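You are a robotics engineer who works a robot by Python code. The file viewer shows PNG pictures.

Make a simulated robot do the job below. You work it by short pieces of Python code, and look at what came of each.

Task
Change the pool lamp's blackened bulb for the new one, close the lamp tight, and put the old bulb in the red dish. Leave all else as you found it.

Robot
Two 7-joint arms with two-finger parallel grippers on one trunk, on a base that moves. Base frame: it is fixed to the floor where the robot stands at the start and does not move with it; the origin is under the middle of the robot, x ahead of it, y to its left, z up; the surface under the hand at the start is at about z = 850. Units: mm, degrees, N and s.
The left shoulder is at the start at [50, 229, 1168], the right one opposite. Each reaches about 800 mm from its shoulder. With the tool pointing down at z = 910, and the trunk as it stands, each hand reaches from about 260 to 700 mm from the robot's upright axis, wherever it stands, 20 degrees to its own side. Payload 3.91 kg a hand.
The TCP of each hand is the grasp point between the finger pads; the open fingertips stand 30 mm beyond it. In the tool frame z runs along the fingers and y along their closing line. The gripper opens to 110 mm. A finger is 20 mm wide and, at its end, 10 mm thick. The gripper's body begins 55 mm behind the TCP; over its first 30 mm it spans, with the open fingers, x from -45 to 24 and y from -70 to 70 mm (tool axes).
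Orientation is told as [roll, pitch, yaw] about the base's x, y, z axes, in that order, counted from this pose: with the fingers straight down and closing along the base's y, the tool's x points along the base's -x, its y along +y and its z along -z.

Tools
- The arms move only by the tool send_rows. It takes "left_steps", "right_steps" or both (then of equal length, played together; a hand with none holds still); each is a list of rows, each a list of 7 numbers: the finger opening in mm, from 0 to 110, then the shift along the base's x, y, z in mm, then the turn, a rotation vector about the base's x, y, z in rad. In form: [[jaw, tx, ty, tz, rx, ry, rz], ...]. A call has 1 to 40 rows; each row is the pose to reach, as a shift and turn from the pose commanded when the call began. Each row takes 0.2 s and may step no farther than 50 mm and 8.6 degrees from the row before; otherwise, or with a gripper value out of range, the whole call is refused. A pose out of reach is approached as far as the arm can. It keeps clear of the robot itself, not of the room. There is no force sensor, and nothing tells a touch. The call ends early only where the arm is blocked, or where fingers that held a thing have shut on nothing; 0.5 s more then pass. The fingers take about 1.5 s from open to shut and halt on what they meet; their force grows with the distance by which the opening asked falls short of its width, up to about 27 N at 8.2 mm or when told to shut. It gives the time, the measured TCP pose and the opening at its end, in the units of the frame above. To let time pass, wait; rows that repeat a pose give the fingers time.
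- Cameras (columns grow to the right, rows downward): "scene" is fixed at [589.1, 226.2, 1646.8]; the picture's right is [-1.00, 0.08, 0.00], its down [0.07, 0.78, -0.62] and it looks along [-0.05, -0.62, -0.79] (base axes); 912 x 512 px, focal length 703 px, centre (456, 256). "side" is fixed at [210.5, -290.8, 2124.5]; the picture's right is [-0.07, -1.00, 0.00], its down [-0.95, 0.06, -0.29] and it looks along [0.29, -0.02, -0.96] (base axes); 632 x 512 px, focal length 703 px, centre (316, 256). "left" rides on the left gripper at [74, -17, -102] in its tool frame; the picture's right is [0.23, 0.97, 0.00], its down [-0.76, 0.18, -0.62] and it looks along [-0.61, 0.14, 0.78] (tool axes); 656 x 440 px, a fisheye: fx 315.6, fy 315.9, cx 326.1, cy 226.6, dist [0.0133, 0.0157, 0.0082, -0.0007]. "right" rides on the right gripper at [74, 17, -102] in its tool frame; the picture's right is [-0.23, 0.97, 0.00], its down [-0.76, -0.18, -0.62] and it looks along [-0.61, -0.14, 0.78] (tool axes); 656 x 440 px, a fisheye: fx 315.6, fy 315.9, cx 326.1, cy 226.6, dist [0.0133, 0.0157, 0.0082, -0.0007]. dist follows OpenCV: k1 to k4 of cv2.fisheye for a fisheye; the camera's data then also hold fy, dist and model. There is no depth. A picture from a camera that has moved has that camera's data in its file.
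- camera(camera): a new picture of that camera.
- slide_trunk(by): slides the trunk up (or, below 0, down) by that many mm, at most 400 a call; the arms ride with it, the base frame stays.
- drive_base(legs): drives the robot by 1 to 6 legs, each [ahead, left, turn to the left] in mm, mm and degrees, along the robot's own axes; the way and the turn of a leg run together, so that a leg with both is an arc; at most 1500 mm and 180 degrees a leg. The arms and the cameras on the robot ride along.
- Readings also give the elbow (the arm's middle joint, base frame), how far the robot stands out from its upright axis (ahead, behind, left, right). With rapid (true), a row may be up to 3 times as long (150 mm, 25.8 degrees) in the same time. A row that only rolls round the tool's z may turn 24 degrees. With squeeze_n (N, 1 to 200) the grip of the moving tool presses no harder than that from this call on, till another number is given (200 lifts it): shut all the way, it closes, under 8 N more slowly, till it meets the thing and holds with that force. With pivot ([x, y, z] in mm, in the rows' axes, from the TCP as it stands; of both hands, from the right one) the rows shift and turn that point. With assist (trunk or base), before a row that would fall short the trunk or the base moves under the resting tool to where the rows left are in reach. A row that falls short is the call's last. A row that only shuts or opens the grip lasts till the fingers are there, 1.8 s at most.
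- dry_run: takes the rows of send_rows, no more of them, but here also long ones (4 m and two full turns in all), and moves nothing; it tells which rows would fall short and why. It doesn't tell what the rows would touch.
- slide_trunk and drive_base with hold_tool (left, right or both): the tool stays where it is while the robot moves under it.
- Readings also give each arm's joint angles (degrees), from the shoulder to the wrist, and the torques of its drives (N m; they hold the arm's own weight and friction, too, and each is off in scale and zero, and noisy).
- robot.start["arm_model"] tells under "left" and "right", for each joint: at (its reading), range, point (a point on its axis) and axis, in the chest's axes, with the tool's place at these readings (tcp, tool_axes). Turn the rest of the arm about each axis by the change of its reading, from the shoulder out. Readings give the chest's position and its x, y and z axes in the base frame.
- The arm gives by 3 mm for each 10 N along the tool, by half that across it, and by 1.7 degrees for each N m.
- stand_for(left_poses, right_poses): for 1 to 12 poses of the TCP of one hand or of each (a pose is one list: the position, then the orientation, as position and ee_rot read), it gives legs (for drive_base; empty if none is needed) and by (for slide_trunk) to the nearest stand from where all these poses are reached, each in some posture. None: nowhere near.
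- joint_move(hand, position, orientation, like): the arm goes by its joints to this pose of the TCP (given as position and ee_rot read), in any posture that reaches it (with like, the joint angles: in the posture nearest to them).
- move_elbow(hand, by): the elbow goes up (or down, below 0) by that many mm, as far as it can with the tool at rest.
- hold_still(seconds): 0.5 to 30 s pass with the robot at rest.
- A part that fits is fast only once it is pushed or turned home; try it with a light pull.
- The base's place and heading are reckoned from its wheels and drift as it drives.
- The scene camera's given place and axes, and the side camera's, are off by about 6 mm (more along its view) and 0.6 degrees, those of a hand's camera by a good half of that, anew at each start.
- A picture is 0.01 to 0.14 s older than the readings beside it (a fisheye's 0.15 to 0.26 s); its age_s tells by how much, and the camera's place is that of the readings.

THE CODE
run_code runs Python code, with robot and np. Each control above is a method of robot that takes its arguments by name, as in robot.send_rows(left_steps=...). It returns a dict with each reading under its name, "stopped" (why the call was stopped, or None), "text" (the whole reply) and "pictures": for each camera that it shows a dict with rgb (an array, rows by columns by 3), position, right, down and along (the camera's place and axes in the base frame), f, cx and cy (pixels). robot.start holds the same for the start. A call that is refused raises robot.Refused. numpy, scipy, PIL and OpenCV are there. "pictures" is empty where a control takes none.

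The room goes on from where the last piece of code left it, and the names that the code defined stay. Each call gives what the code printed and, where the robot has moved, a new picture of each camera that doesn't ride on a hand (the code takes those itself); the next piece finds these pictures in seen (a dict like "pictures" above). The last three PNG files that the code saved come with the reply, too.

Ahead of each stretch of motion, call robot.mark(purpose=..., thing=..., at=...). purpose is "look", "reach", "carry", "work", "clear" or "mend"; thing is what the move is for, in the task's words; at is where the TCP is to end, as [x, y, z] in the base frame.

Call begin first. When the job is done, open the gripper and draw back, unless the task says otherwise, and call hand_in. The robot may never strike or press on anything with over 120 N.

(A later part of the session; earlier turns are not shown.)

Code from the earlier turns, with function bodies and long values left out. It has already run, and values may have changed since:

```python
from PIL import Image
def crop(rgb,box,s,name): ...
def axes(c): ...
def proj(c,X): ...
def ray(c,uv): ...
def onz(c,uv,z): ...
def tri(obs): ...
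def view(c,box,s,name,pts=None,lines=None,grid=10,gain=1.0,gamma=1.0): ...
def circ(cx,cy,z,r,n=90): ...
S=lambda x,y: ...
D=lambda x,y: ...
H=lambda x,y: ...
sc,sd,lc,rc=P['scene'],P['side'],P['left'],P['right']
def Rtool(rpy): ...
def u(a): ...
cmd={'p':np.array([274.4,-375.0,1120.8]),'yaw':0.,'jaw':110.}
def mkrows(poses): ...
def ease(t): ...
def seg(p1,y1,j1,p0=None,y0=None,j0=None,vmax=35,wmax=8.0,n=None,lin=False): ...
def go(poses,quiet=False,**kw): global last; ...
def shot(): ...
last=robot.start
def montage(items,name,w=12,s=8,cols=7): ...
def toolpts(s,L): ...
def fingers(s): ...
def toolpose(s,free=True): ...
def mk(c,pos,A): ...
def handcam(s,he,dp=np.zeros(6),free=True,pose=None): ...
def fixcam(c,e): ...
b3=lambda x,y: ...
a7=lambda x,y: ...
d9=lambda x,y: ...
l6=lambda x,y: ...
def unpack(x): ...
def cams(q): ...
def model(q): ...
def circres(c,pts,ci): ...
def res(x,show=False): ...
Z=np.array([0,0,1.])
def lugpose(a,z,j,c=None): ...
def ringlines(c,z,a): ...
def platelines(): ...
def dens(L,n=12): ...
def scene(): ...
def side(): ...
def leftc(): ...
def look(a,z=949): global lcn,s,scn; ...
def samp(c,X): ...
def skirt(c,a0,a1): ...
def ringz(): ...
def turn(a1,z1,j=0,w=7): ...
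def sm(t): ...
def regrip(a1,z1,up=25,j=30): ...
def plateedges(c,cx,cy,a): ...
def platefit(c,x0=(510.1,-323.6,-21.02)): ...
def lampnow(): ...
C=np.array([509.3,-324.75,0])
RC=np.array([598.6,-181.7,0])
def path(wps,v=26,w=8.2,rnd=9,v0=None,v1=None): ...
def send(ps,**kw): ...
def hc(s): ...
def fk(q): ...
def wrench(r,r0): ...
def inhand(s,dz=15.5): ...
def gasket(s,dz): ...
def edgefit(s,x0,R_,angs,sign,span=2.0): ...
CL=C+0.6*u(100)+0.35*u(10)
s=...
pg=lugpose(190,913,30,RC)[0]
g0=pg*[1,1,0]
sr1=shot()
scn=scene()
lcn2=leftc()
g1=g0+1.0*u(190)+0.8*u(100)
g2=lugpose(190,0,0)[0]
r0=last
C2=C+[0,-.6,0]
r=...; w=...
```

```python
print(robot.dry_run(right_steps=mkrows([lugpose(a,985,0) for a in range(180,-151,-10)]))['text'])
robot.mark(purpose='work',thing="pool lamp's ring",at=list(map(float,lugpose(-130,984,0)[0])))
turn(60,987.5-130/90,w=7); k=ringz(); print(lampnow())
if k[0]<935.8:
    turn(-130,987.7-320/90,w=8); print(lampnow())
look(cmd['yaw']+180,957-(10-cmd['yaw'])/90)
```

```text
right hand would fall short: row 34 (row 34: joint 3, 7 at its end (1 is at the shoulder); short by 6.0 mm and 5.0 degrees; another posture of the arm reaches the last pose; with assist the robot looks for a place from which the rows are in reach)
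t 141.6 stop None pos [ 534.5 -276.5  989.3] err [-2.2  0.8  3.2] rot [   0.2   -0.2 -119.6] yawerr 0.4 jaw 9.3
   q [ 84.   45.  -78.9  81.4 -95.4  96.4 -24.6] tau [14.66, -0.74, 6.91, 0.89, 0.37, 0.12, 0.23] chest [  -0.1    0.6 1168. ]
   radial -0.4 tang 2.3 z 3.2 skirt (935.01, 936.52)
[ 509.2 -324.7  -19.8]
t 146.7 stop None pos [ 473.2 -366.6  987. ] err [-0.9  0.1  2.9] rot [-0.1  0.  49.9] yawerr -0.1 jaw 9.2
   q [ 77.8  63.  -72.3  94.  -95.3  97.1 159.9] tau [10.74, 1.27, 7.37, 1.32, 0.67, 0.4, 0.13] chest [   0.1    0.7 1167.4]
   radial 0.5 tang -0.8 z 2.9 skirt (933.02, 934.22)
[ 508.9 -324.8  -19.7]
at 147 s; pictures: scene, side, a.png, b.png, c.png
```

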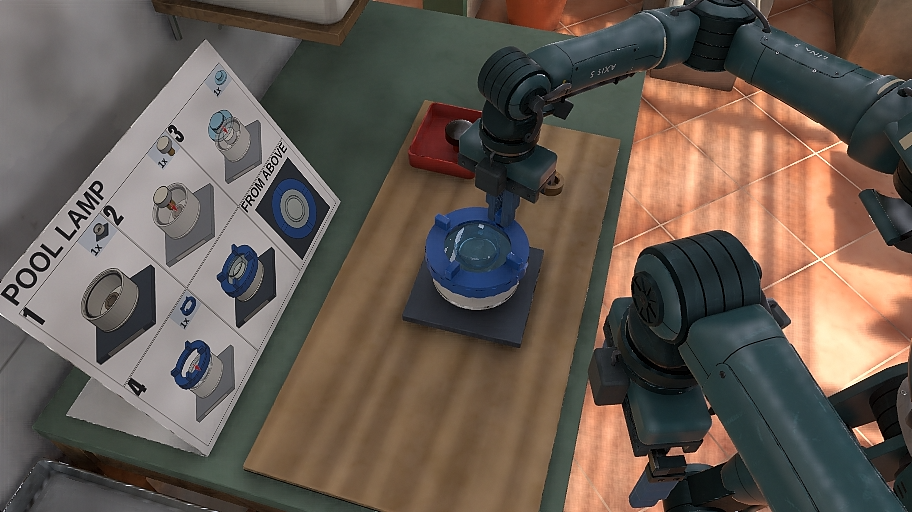

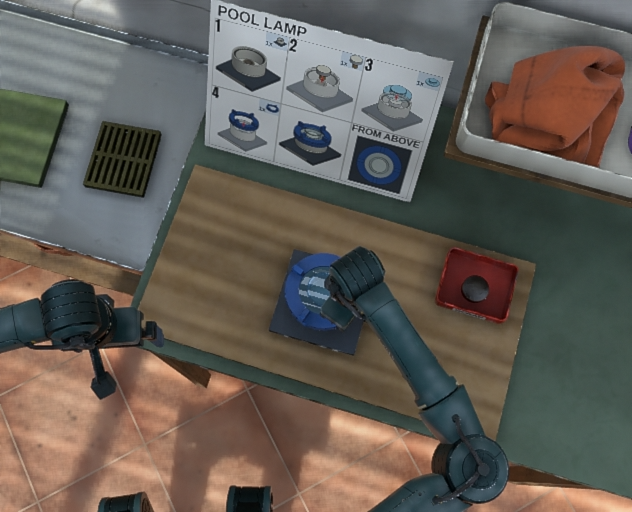

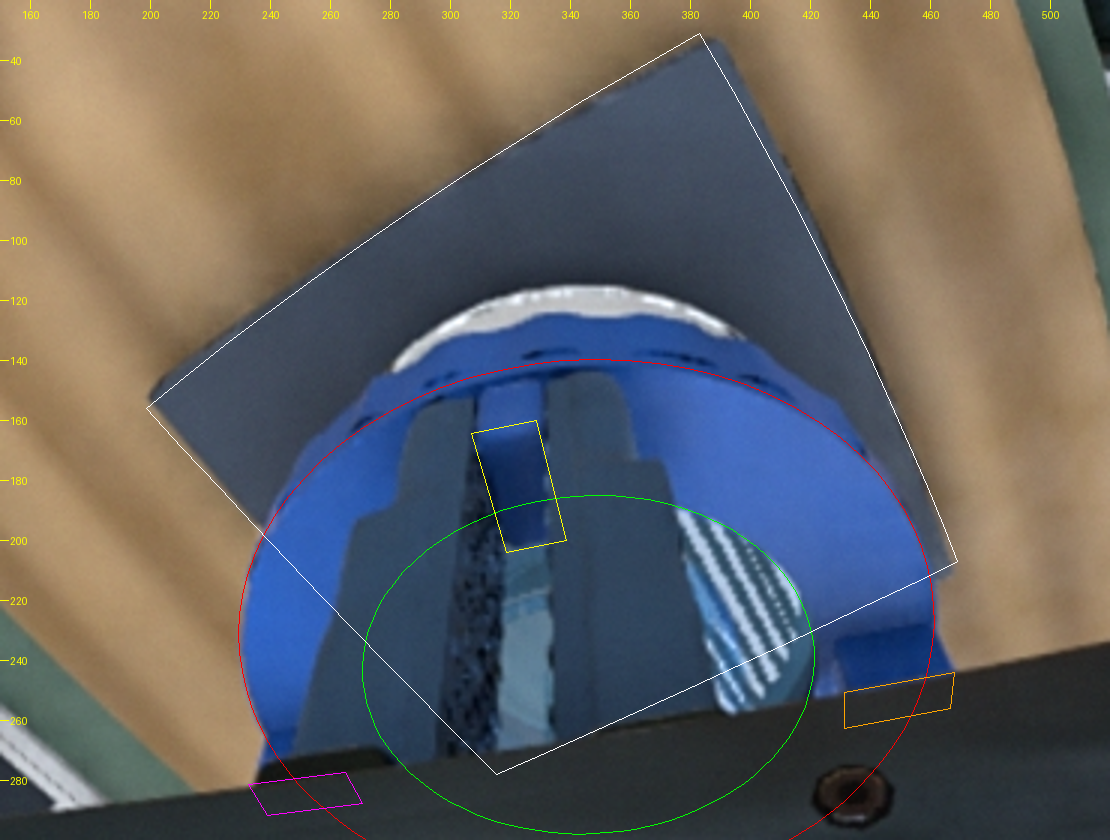

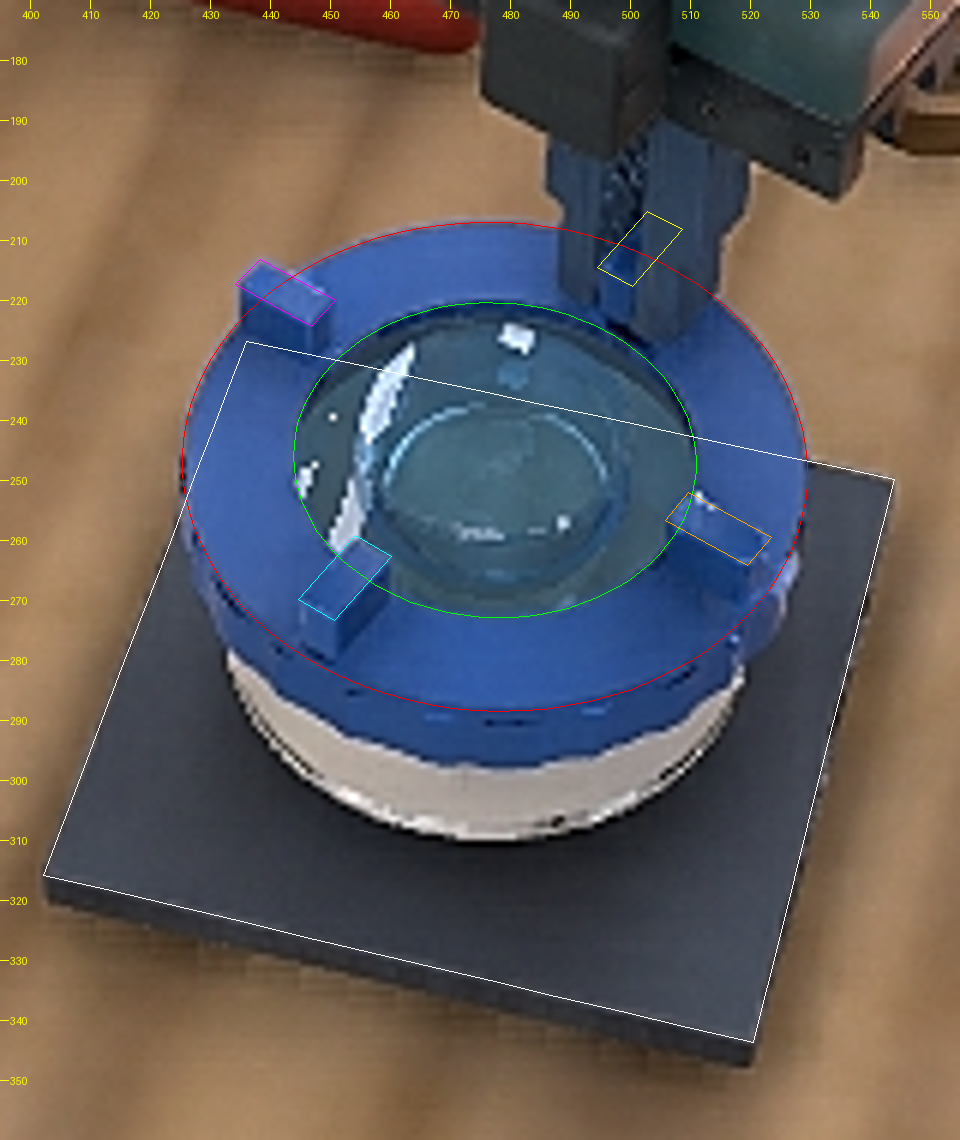

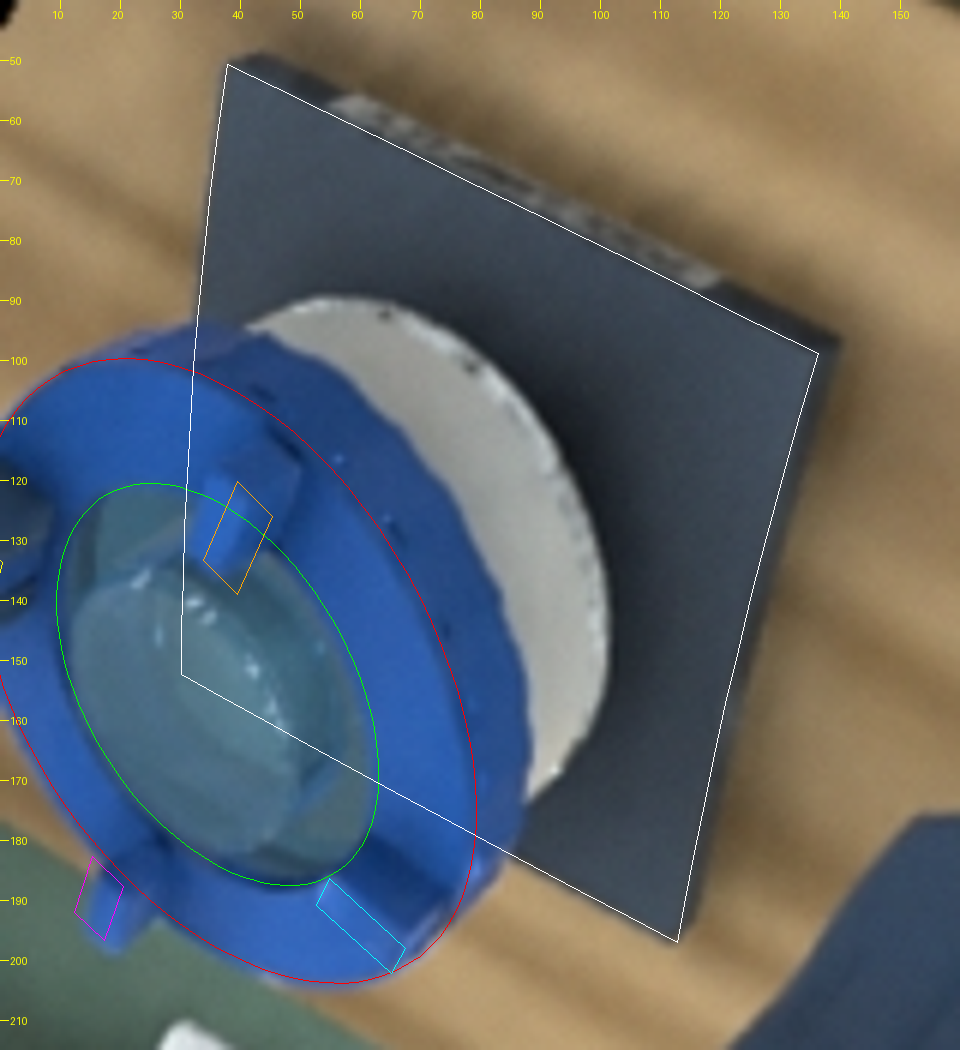

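```python
robot.mark(purpose='reach',thing="pool lamp's ring",at=list(map(float,lugpose(140,986,0)[0])))
go([lugpose(-130,986,0),lugpose(-130,986,30)])
go(regrip(140,986)); print(ringz())
robot.mark(purpose='work',thing="pool lamp's ring",at=list(map(float,lugpose(-130,982,0)[0])))
r=go([lugpose(140,986,0)])
if 8<r['right_gripper_width']<11:
    turn(-130,982,w=8); print(lampnow())
look(cmd['yaw']+180,950.5)
```

```text
t 147.5 stop None pos [ 471.4 -366.   986.3] err [-2.7  0.7  0.3] rot [-0.1  0.  49.9] yawerr -0.1 jaw 30.2
   q [ 77.7  63.2 -72.2  94.3 -95.2  97.1 160.1] tau [13.65, 1.47, 8.88, 0.5, -0.13, 0.0, 0.11] chest [   0.1    0.6 1167.4]
t 155.2 stop None pos [ 466.7 -288.1  987.1] err [-0.6  1.4  1.1] rot [ -0.1   0.1 -39.9] yawerr 0.1 jaw 30.2
   q [ 78.4  56.3 -73.7 100.3 -95.2  97.7 -97.2] tau [13.8, 0.93, 8.77, 0.92, -0.11, -0.1, 0.15] chest [   0.1   -0.2 1171. ]
(933.01, 934.08)
t 155.9 stop None pos [ 466.7 -288.2  987. ] err [-0.6  1.3  1. ] rot [ -0.1   0.1 -39.9] yawerr 0.1 jaw 9.4
   q [ 78.4  56.3 -73.7 100.3 -95.2  97.7 -97.2] tau [14.2, 0.48, 8.94, 0.84, -0.06, -0.09, 0.18] chest [   0.1   -0.2 1171. ]
t 163.2 stop None pos [ 473.6 -366.4  983.7] err [-0.5  0.3  1.7] rot [-0.2  0.2 50. ] yawerr 0.0 jaw 9.3
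   q [ 72.3  62.2 -65.4  94.  -97.9  99.4 159.6] tau [11.66, 0.94, 7.81, 1.41, 0.6, -0.23, 0.17] chest [   0.4   -0.3 1169.4]
   radial 0.1 tang -0.6 z 1.7 skirt (929.71, 931.14)
[ 508.8 -324.6  -19.7]
at 163 s; pictures: scene, side, a.png, b.png, c.png
```

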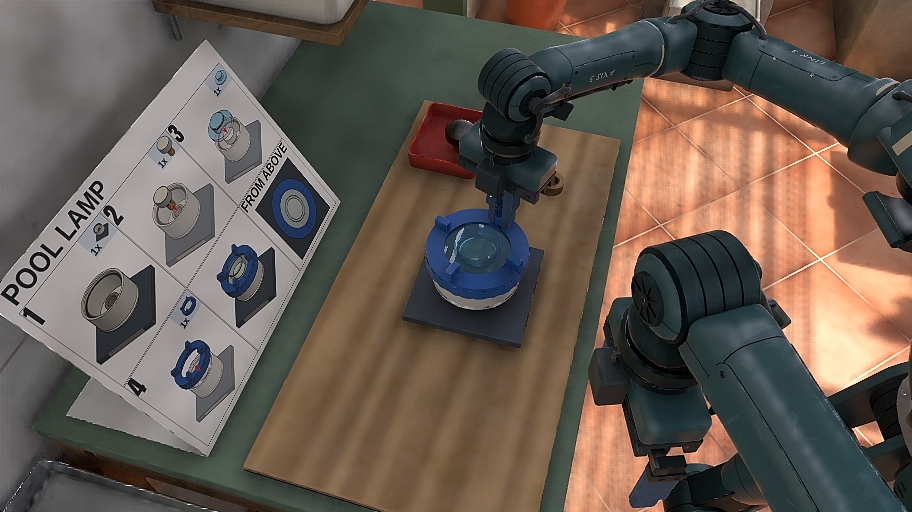

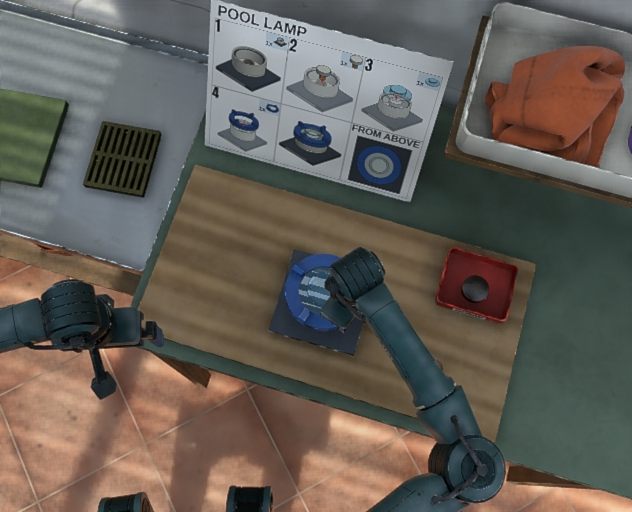

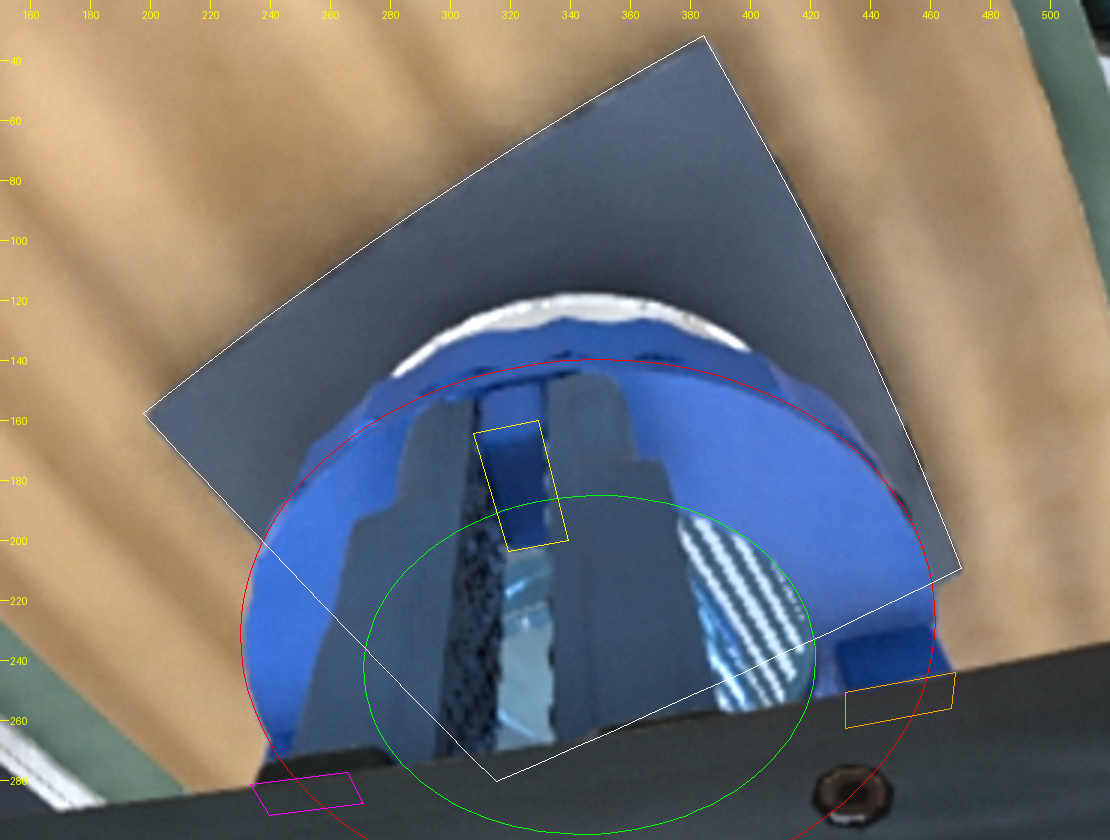

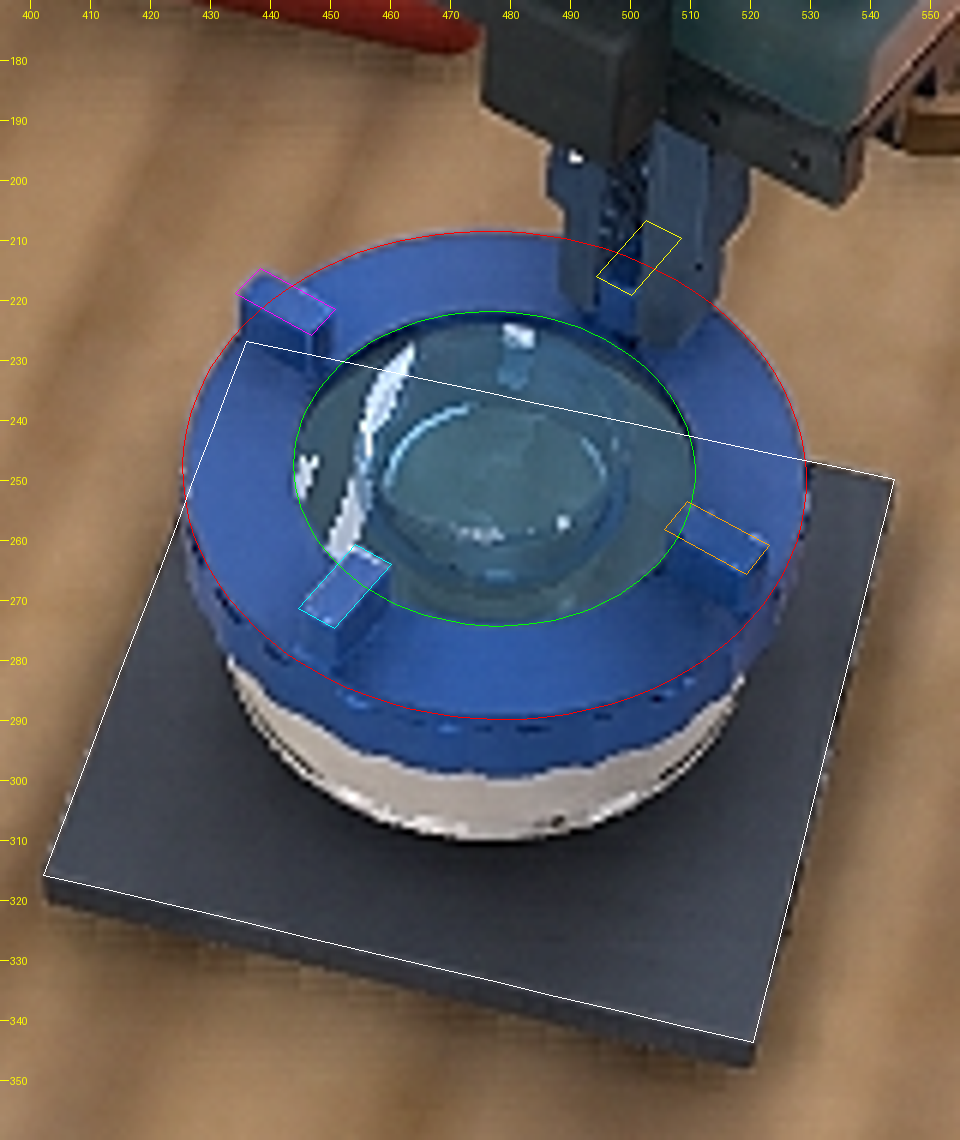

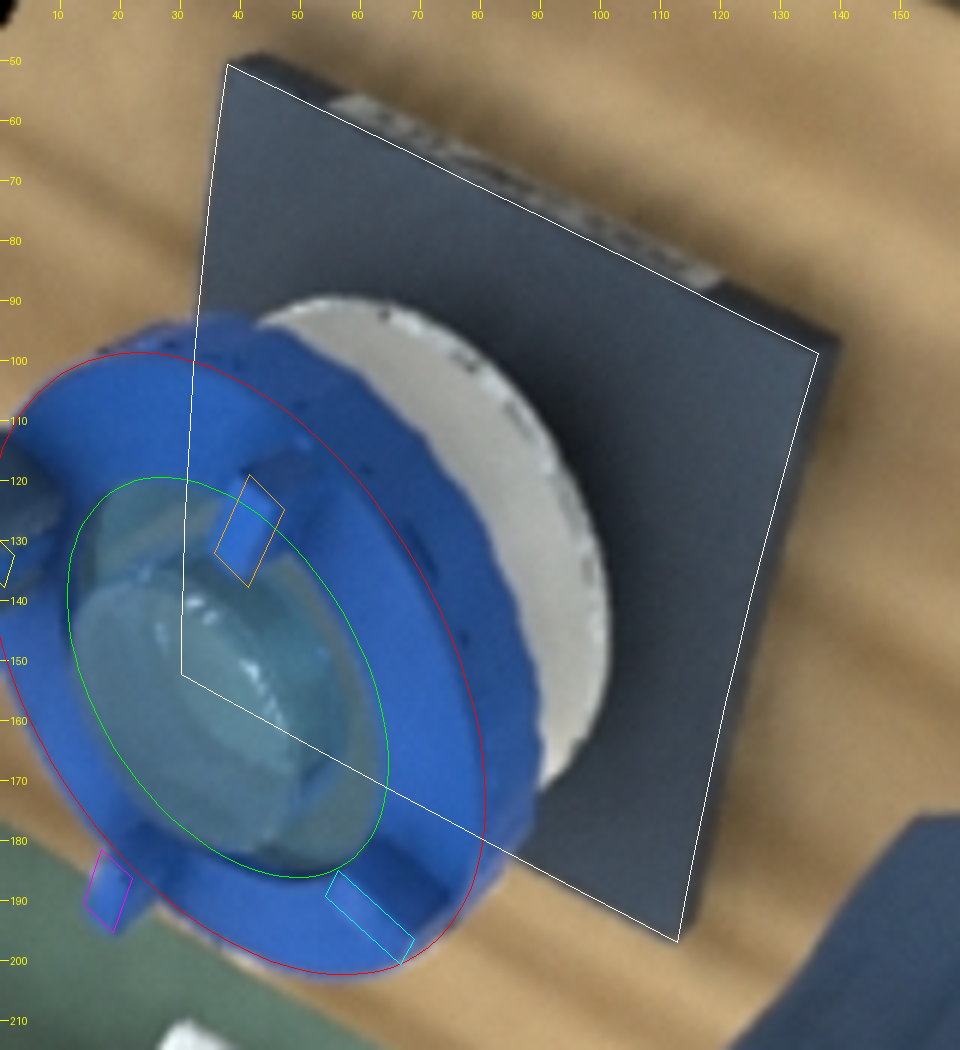

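```python
robot.mark(purpose='reach',thing="pool lamp's ring",at=list(map(float,lugpose(50,983,0)[0])))
go([lugpose(-130,983,0),lugpose(-130,983,30)])
go(regrip(50,982.5)); print(ringz())
robot.mark(purpose='work',thing="pool lamp's ring",at=list(map(float,lugpose(-100,981,0)[0])))
r=go([lugpose(50,982.5,0)])
if 8<r['right_gripper_width']<11:
    turn(-65,977.5,w=7); print(lampnow())
look(cmd['yaw']+180,949.3)
```

```text
t 163.9 stop None pos [ 475.5 -366.2  983.5] err [1.4 0.5 0.5] rot [-0.2  0.3 49.7] yawerr -0.3 jaw 30.3
   q [ 72.4  61.9 -65.4  93.9 -97.9  99.5 159.7] tau [12.96, 2.48, 9.2, 0.82, -0.02, -0.09, 0.1] chest [   0.5   -0.3 1169.3]
t 169.5 stop None pos [ 542.4 -282.6  982. ] err [-2.1  0.2 -0.5] rot [   0.1   -0.3 -129.9] yawerr 0.1 jaw 30.3
   q [ 80.2  43.8 -73.5  79.  -99.   98.3 -16.5] tau [16.57, 0.97, 8.48, 1.28, -0.07, -0.06, 0.17] chest [  -0.4    0.5 1167.9]
(929.66, 931.11)
t 170.2 stop None pos [ 542.5 -283.   982. ] err [-2.  -0.2 -0.5] rot [   0.     0.  -129.9] yawerr 0.1 jaw 9.3
   q [ 80.2  43.9 -73.4  79.  -98.8  98.1 -16.8] tau [16.62, 0.22, 8.14, 1.36, 0.22, 0.0, 0.17] chest [  -0.3    0.4 1167.9]
t 174.0 stop None pos [ 533.4 -373.1  981.3] err [0.9 1.3 3.8] rot [ -0.2   0.  115.6] yawerr 0.6 jaw 9.3
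   q [  75.9   52.4  -66.9   76.5 -101.2   99.1   85.8] tau [12.45, 1.29, 6.49, 1.21, 0.23, 0.03, 0.5] chest [  -0.6    0.6 1167.9]
   radial -0.8 tang 1.4 z 3.8 skirt (928.6, 929.87)
[ 509.1 -324.8  -19.8]
at 174 s; pictures: scene, side, a.png, b.png, c.png
```

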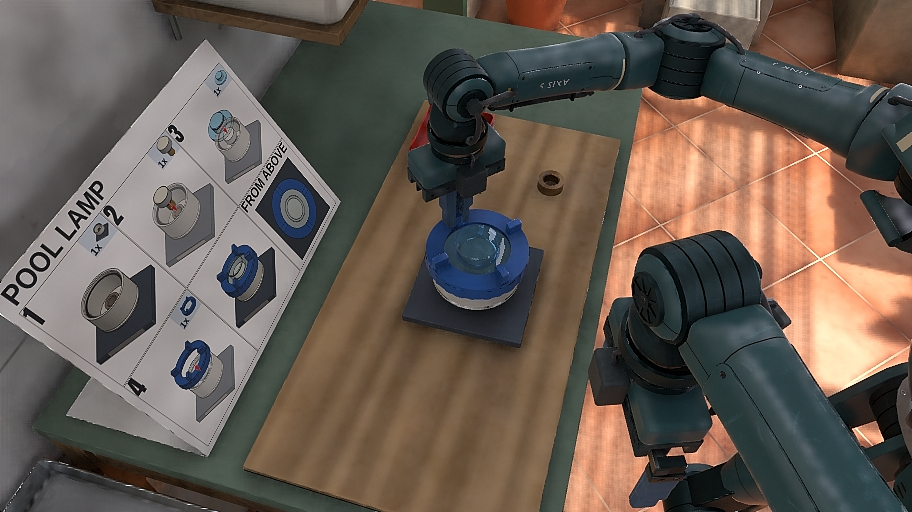

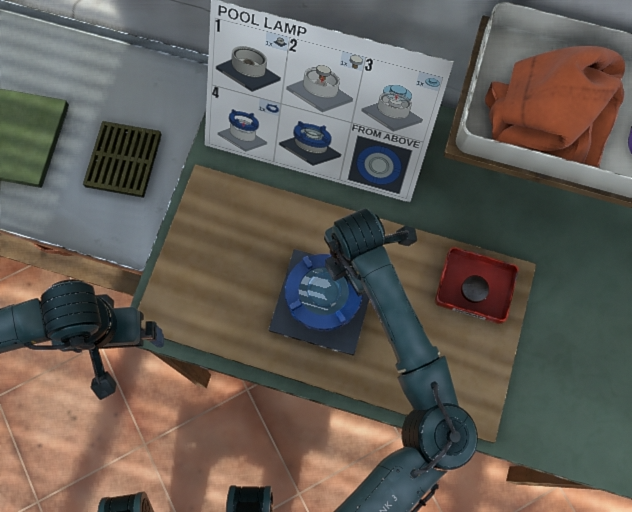

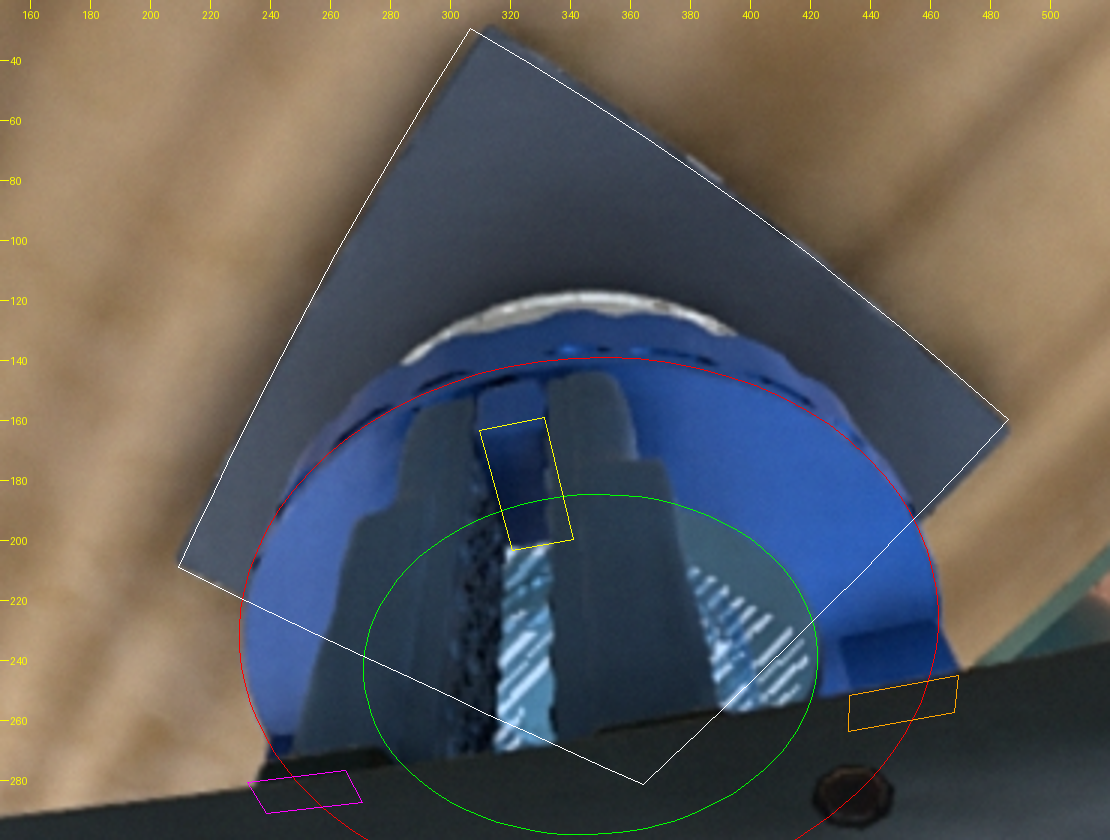

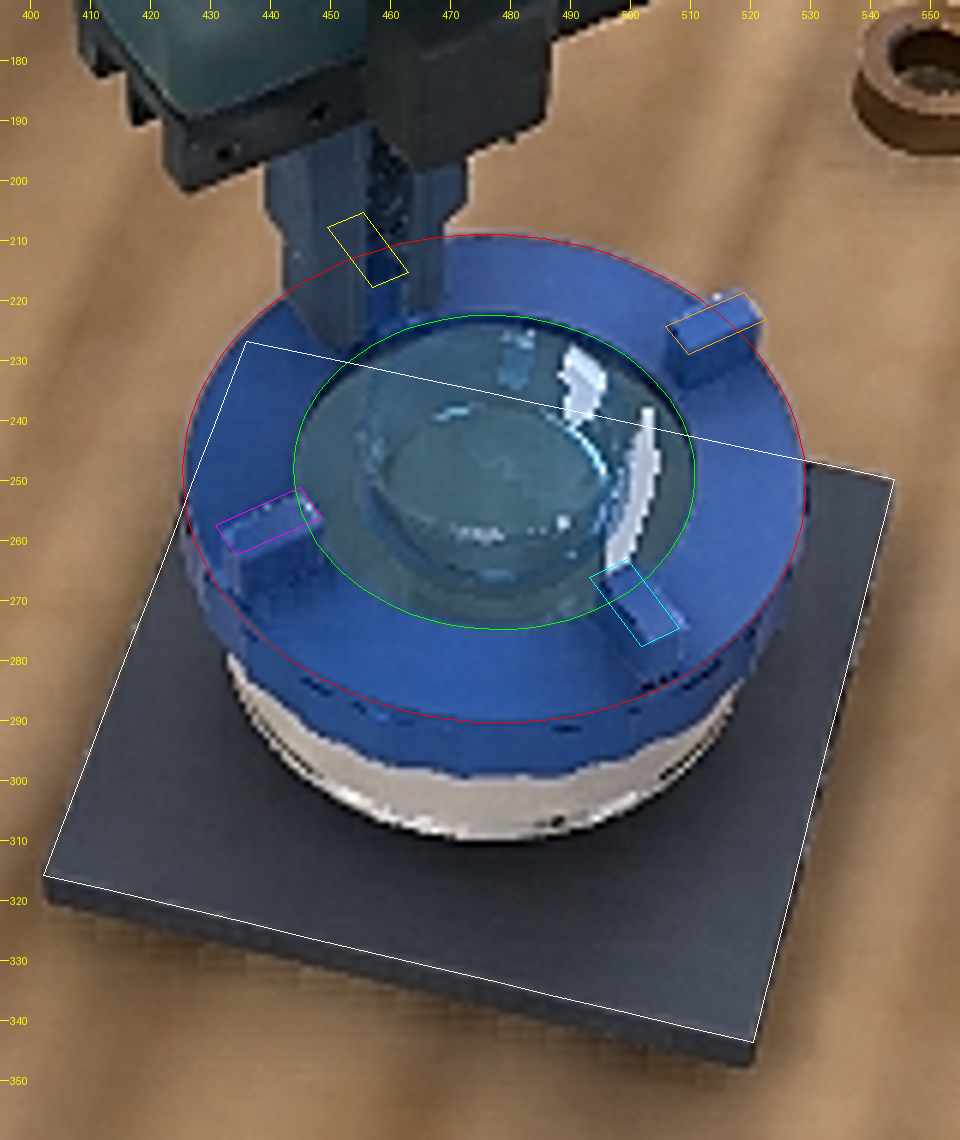

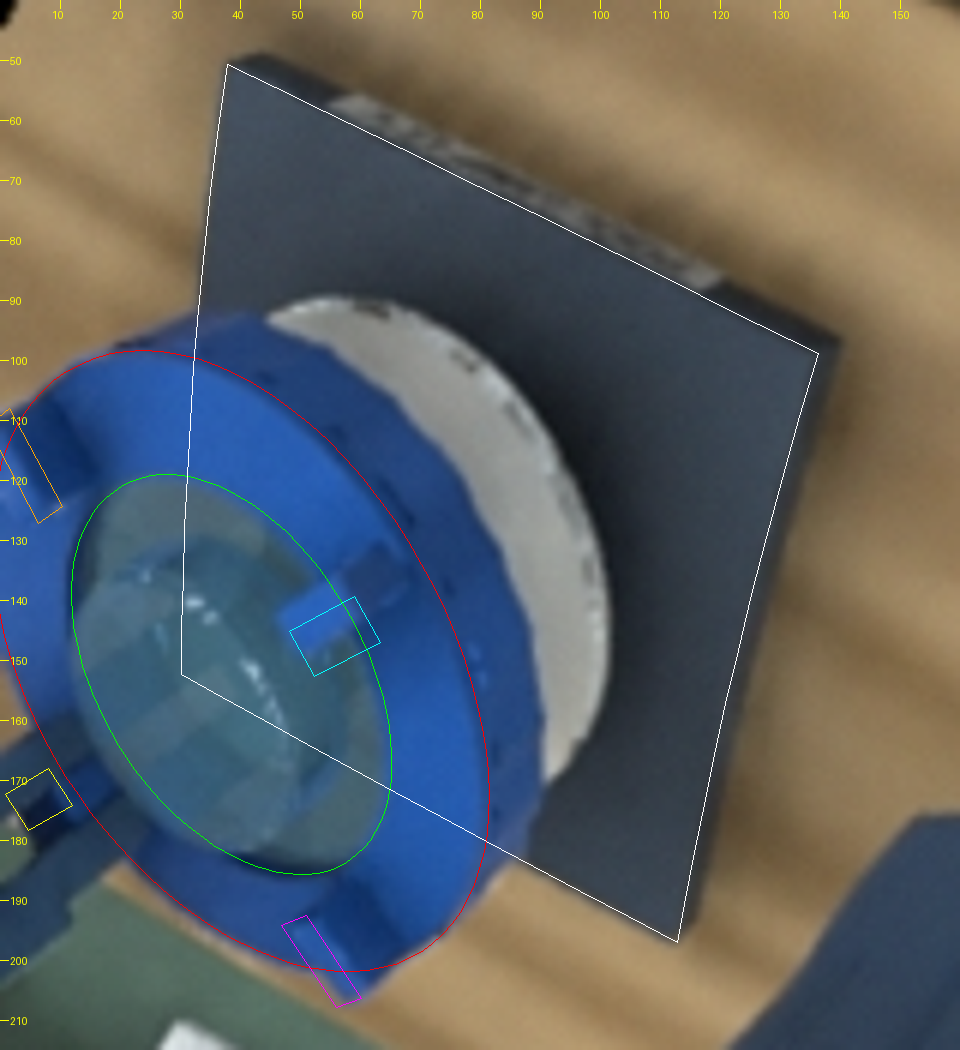

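```python
robot.mark(purpose='work',thing="pool lamp's ring",at=list(map(float,lugpose(-83,981,0)[0])))
for a in (-81,-87,-93,-99):
    r=turn(a,975,w=3); ln=lampnow(); e=(np.array(r['right_position'])-cmd['p'])@u(a+90); print(a,ln)
    if r['stopped'] or ln[2]<-20.8 or np.hypot(*(ln[:2]-C[:2]))>1.5 or e>5: break
look(cmd['yaw']+180,949)
```

```text
t 175.4 stop None pos [ 518.8 -377.9  980.9] err [0.9 1.  5.9] rot [-0.3  0.1 99.8] yawerr 0.8 jaw 9.4
   q [  74.4   55.2  -65.7   80.4 -100.8   99.4  102.6] tau [8.75, 2.39, 4.24, 1.15, 0.54, 0.86, 0.59] chest [  -0.5    0.8 1167.9]
   radial -0.8 tang 1.1 z 5.9 skirt (928.47, 930.01)
-81 [ 508.8 -324.5  -19.8]
t 176.2 stop None pos [ 519.1 -378.5  980.9] err [6.9 1.  5.9] rot [-0.7  0.2 94.5] yawerr 1.5 jaw 10.5
   q [  74.    55.8  -65.3   81.6 -101.1   99.2  108.4] tau [5.61, 3.82, 2.24, 1.35, 1.55, 2.28, 0.87] chest [   1.3    0.1 1168.5]
   radial -0.6 tang 7.0 z 5.9 skirt (928.52, 930.08)
-87 [ 508.9 -324.6  -19.7]
at 176 s; pictures: scene, side, a.png, b.png, c.png
```

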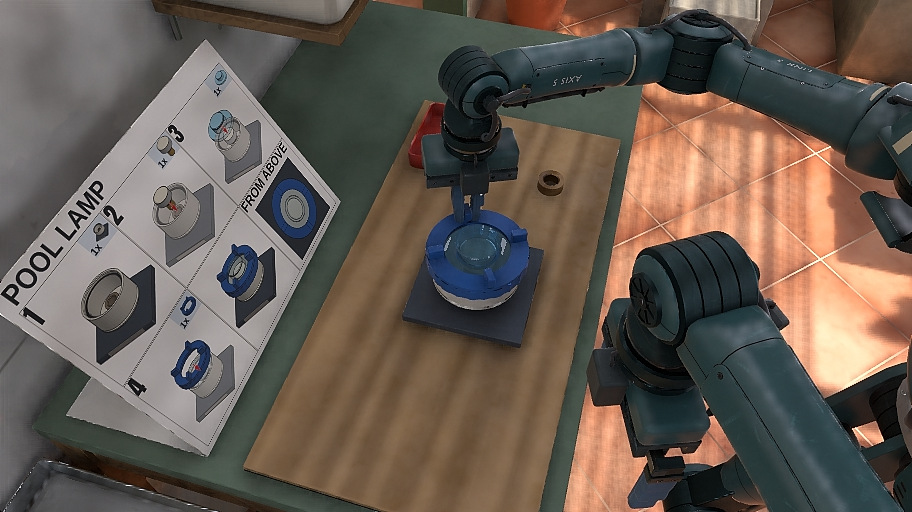

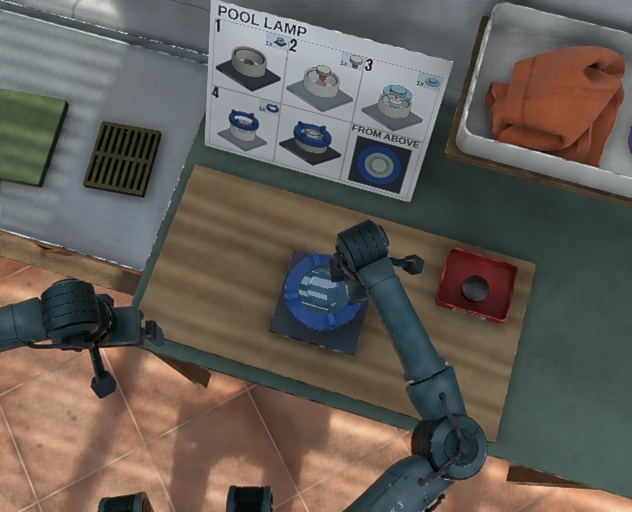

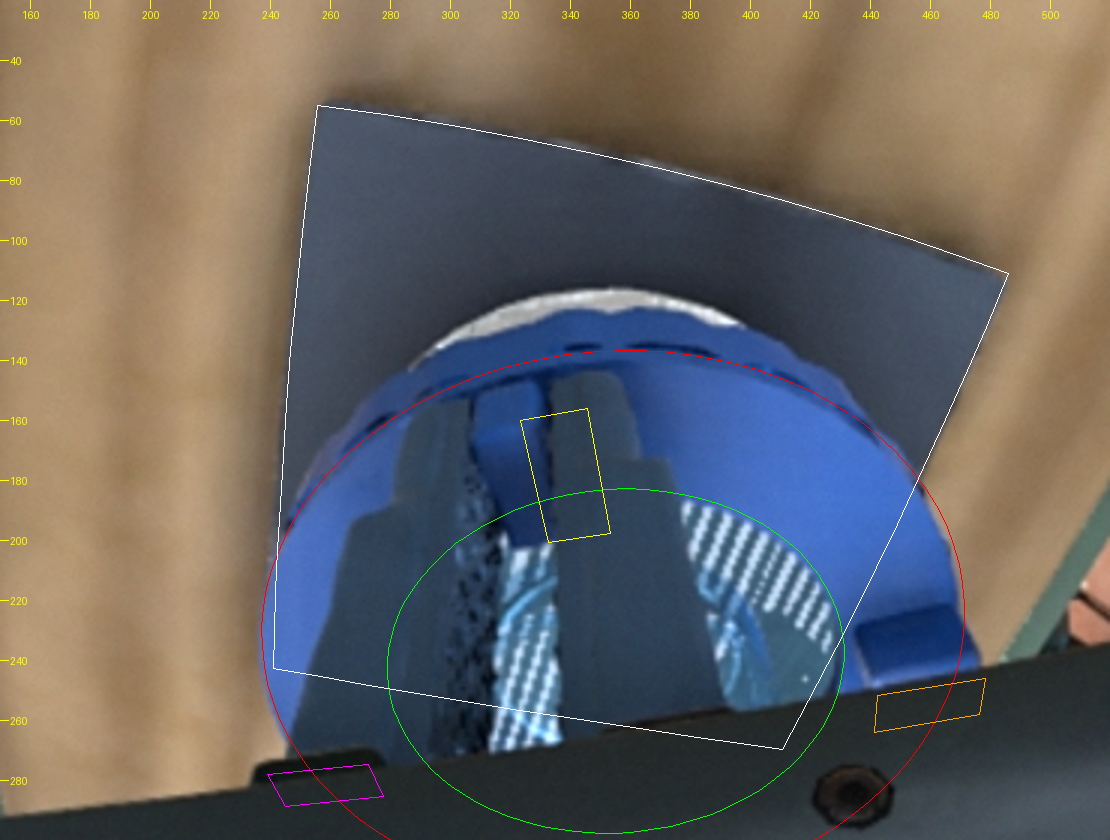

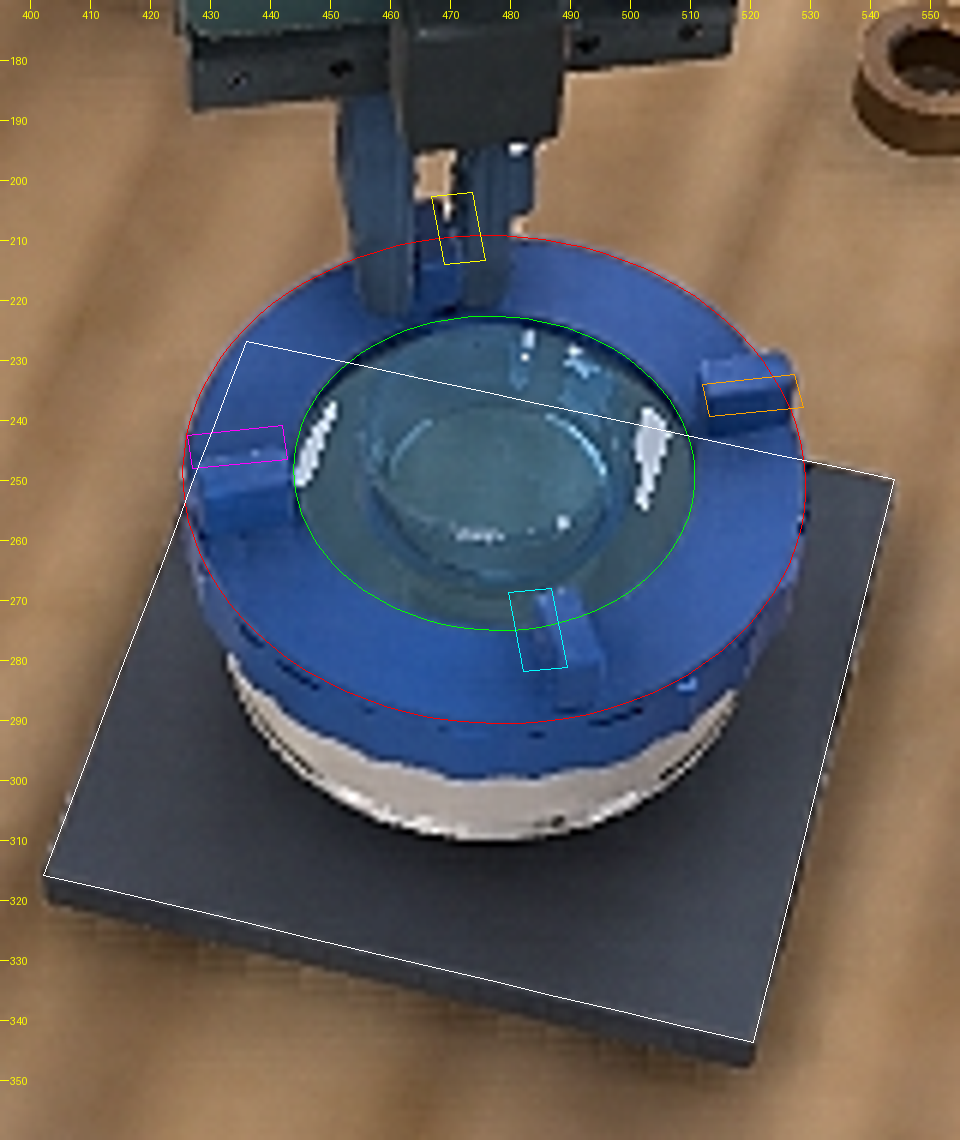

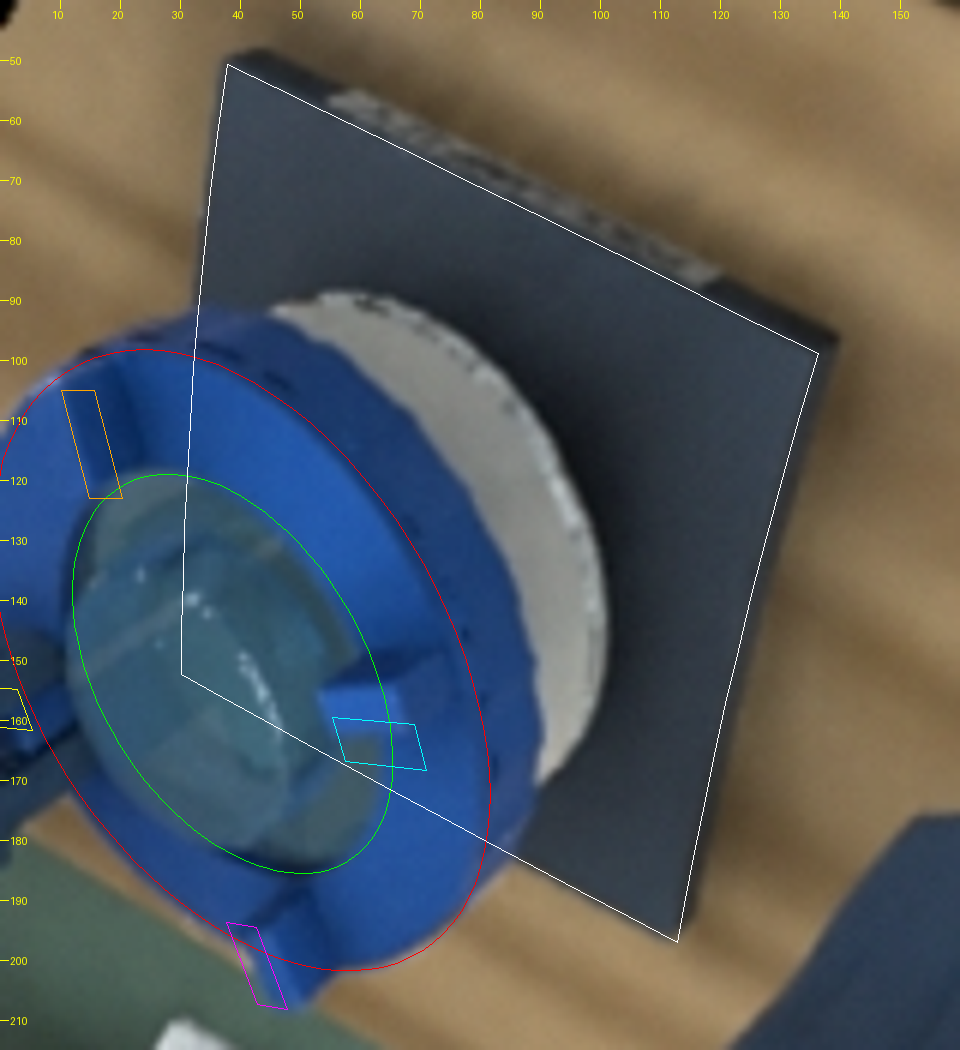

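```python
r=go([lugpose(-84,977,0),lugpose(-82,980,0),lugpose(-81,982.5,0),lugpose(-81,983.5,0)]); print(ringz(),lampnow()); rp=r
pe=lugpose(-81,0,0)[0]; pend=np.array([400,-440,1110.])
robot.mark(purpose='clear',thing="pool lamp",at=list(map(float,pend)))
r=go([lugpose(-81,983.5,32)]); print('pull was',wrench(rp,r))
send(path([(pe+1035*Z,-261,34),(pend,-261,90)],v=32))
scn=scene(); sdn=side(); lcn=leftc(); print(ringz(),lampnow())
view(scn,(380,90,620,360),4.5,'a.png',lines=ringlines(C,949,-80),gain=1.3)
view(lcn,(0,40,160,215),5,'b.png',gain=1.3)
d=np.abs(scn['rgb'].astype(int)-sc['rgb']).max(2); Image.fromarray(np.clip(d*3,0,255).astype(np.uint8)).save('c.png')
```

```text
t 177.0 stop None pos [ 519.3 -378.7  981. ] err [ 1.4  0.2 -2.5] rot [-0.2 -0.1 98.9] yawerr -0.1 jaw 9.4
   q [  74.3   55.5  -65.4   80.9 -100.8   99.6  103.7] tau [17.65, 3.0, 10.0, 1.65, 0.41, 1.03, 0.19] chest [   1.1   -0.4 1168.2]
(928.54, 929.95) [ 509.  -324.7  -19.8]
t 177.8 stop None pos [ 516.6 -378.4  984.2] err [-1.3  0.5  0.7] rot [-0.2 -0.1 98.9] yawerr -0.1 jaw 32.2
   q [  74.5   55.7  -65.3   81.2 -100.6  100.   103.9] tau [15.38, 1.28, 8.22, 1.0, -0.12, 0.04, 0.1] chest [  -0.    -0.6 1169.2]
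pull was [-6.5 -0.5  7.7  0.2 -0.1 -0.1]
t 180.7 stop None pos [ 398.2 -439.1 1111.5] err [-1.8  0.9  1.5] rot [ 0.2  0.  98.9] yawerr -0.1 jaw 88.4
   q [ 84.3  75.8 -58.6  98.5 -87.4 115.9 103.9] tau [10.28, 0.47, 8.09, 0.27, -0.09, 0.03, 0.13] chest [   0.1   -1.  1169.2]
(928.54, 929.8) [ 509.  -324.7  -19.8]
at 181 s; pictures: scene, side, a.png, b.png, c.png
```

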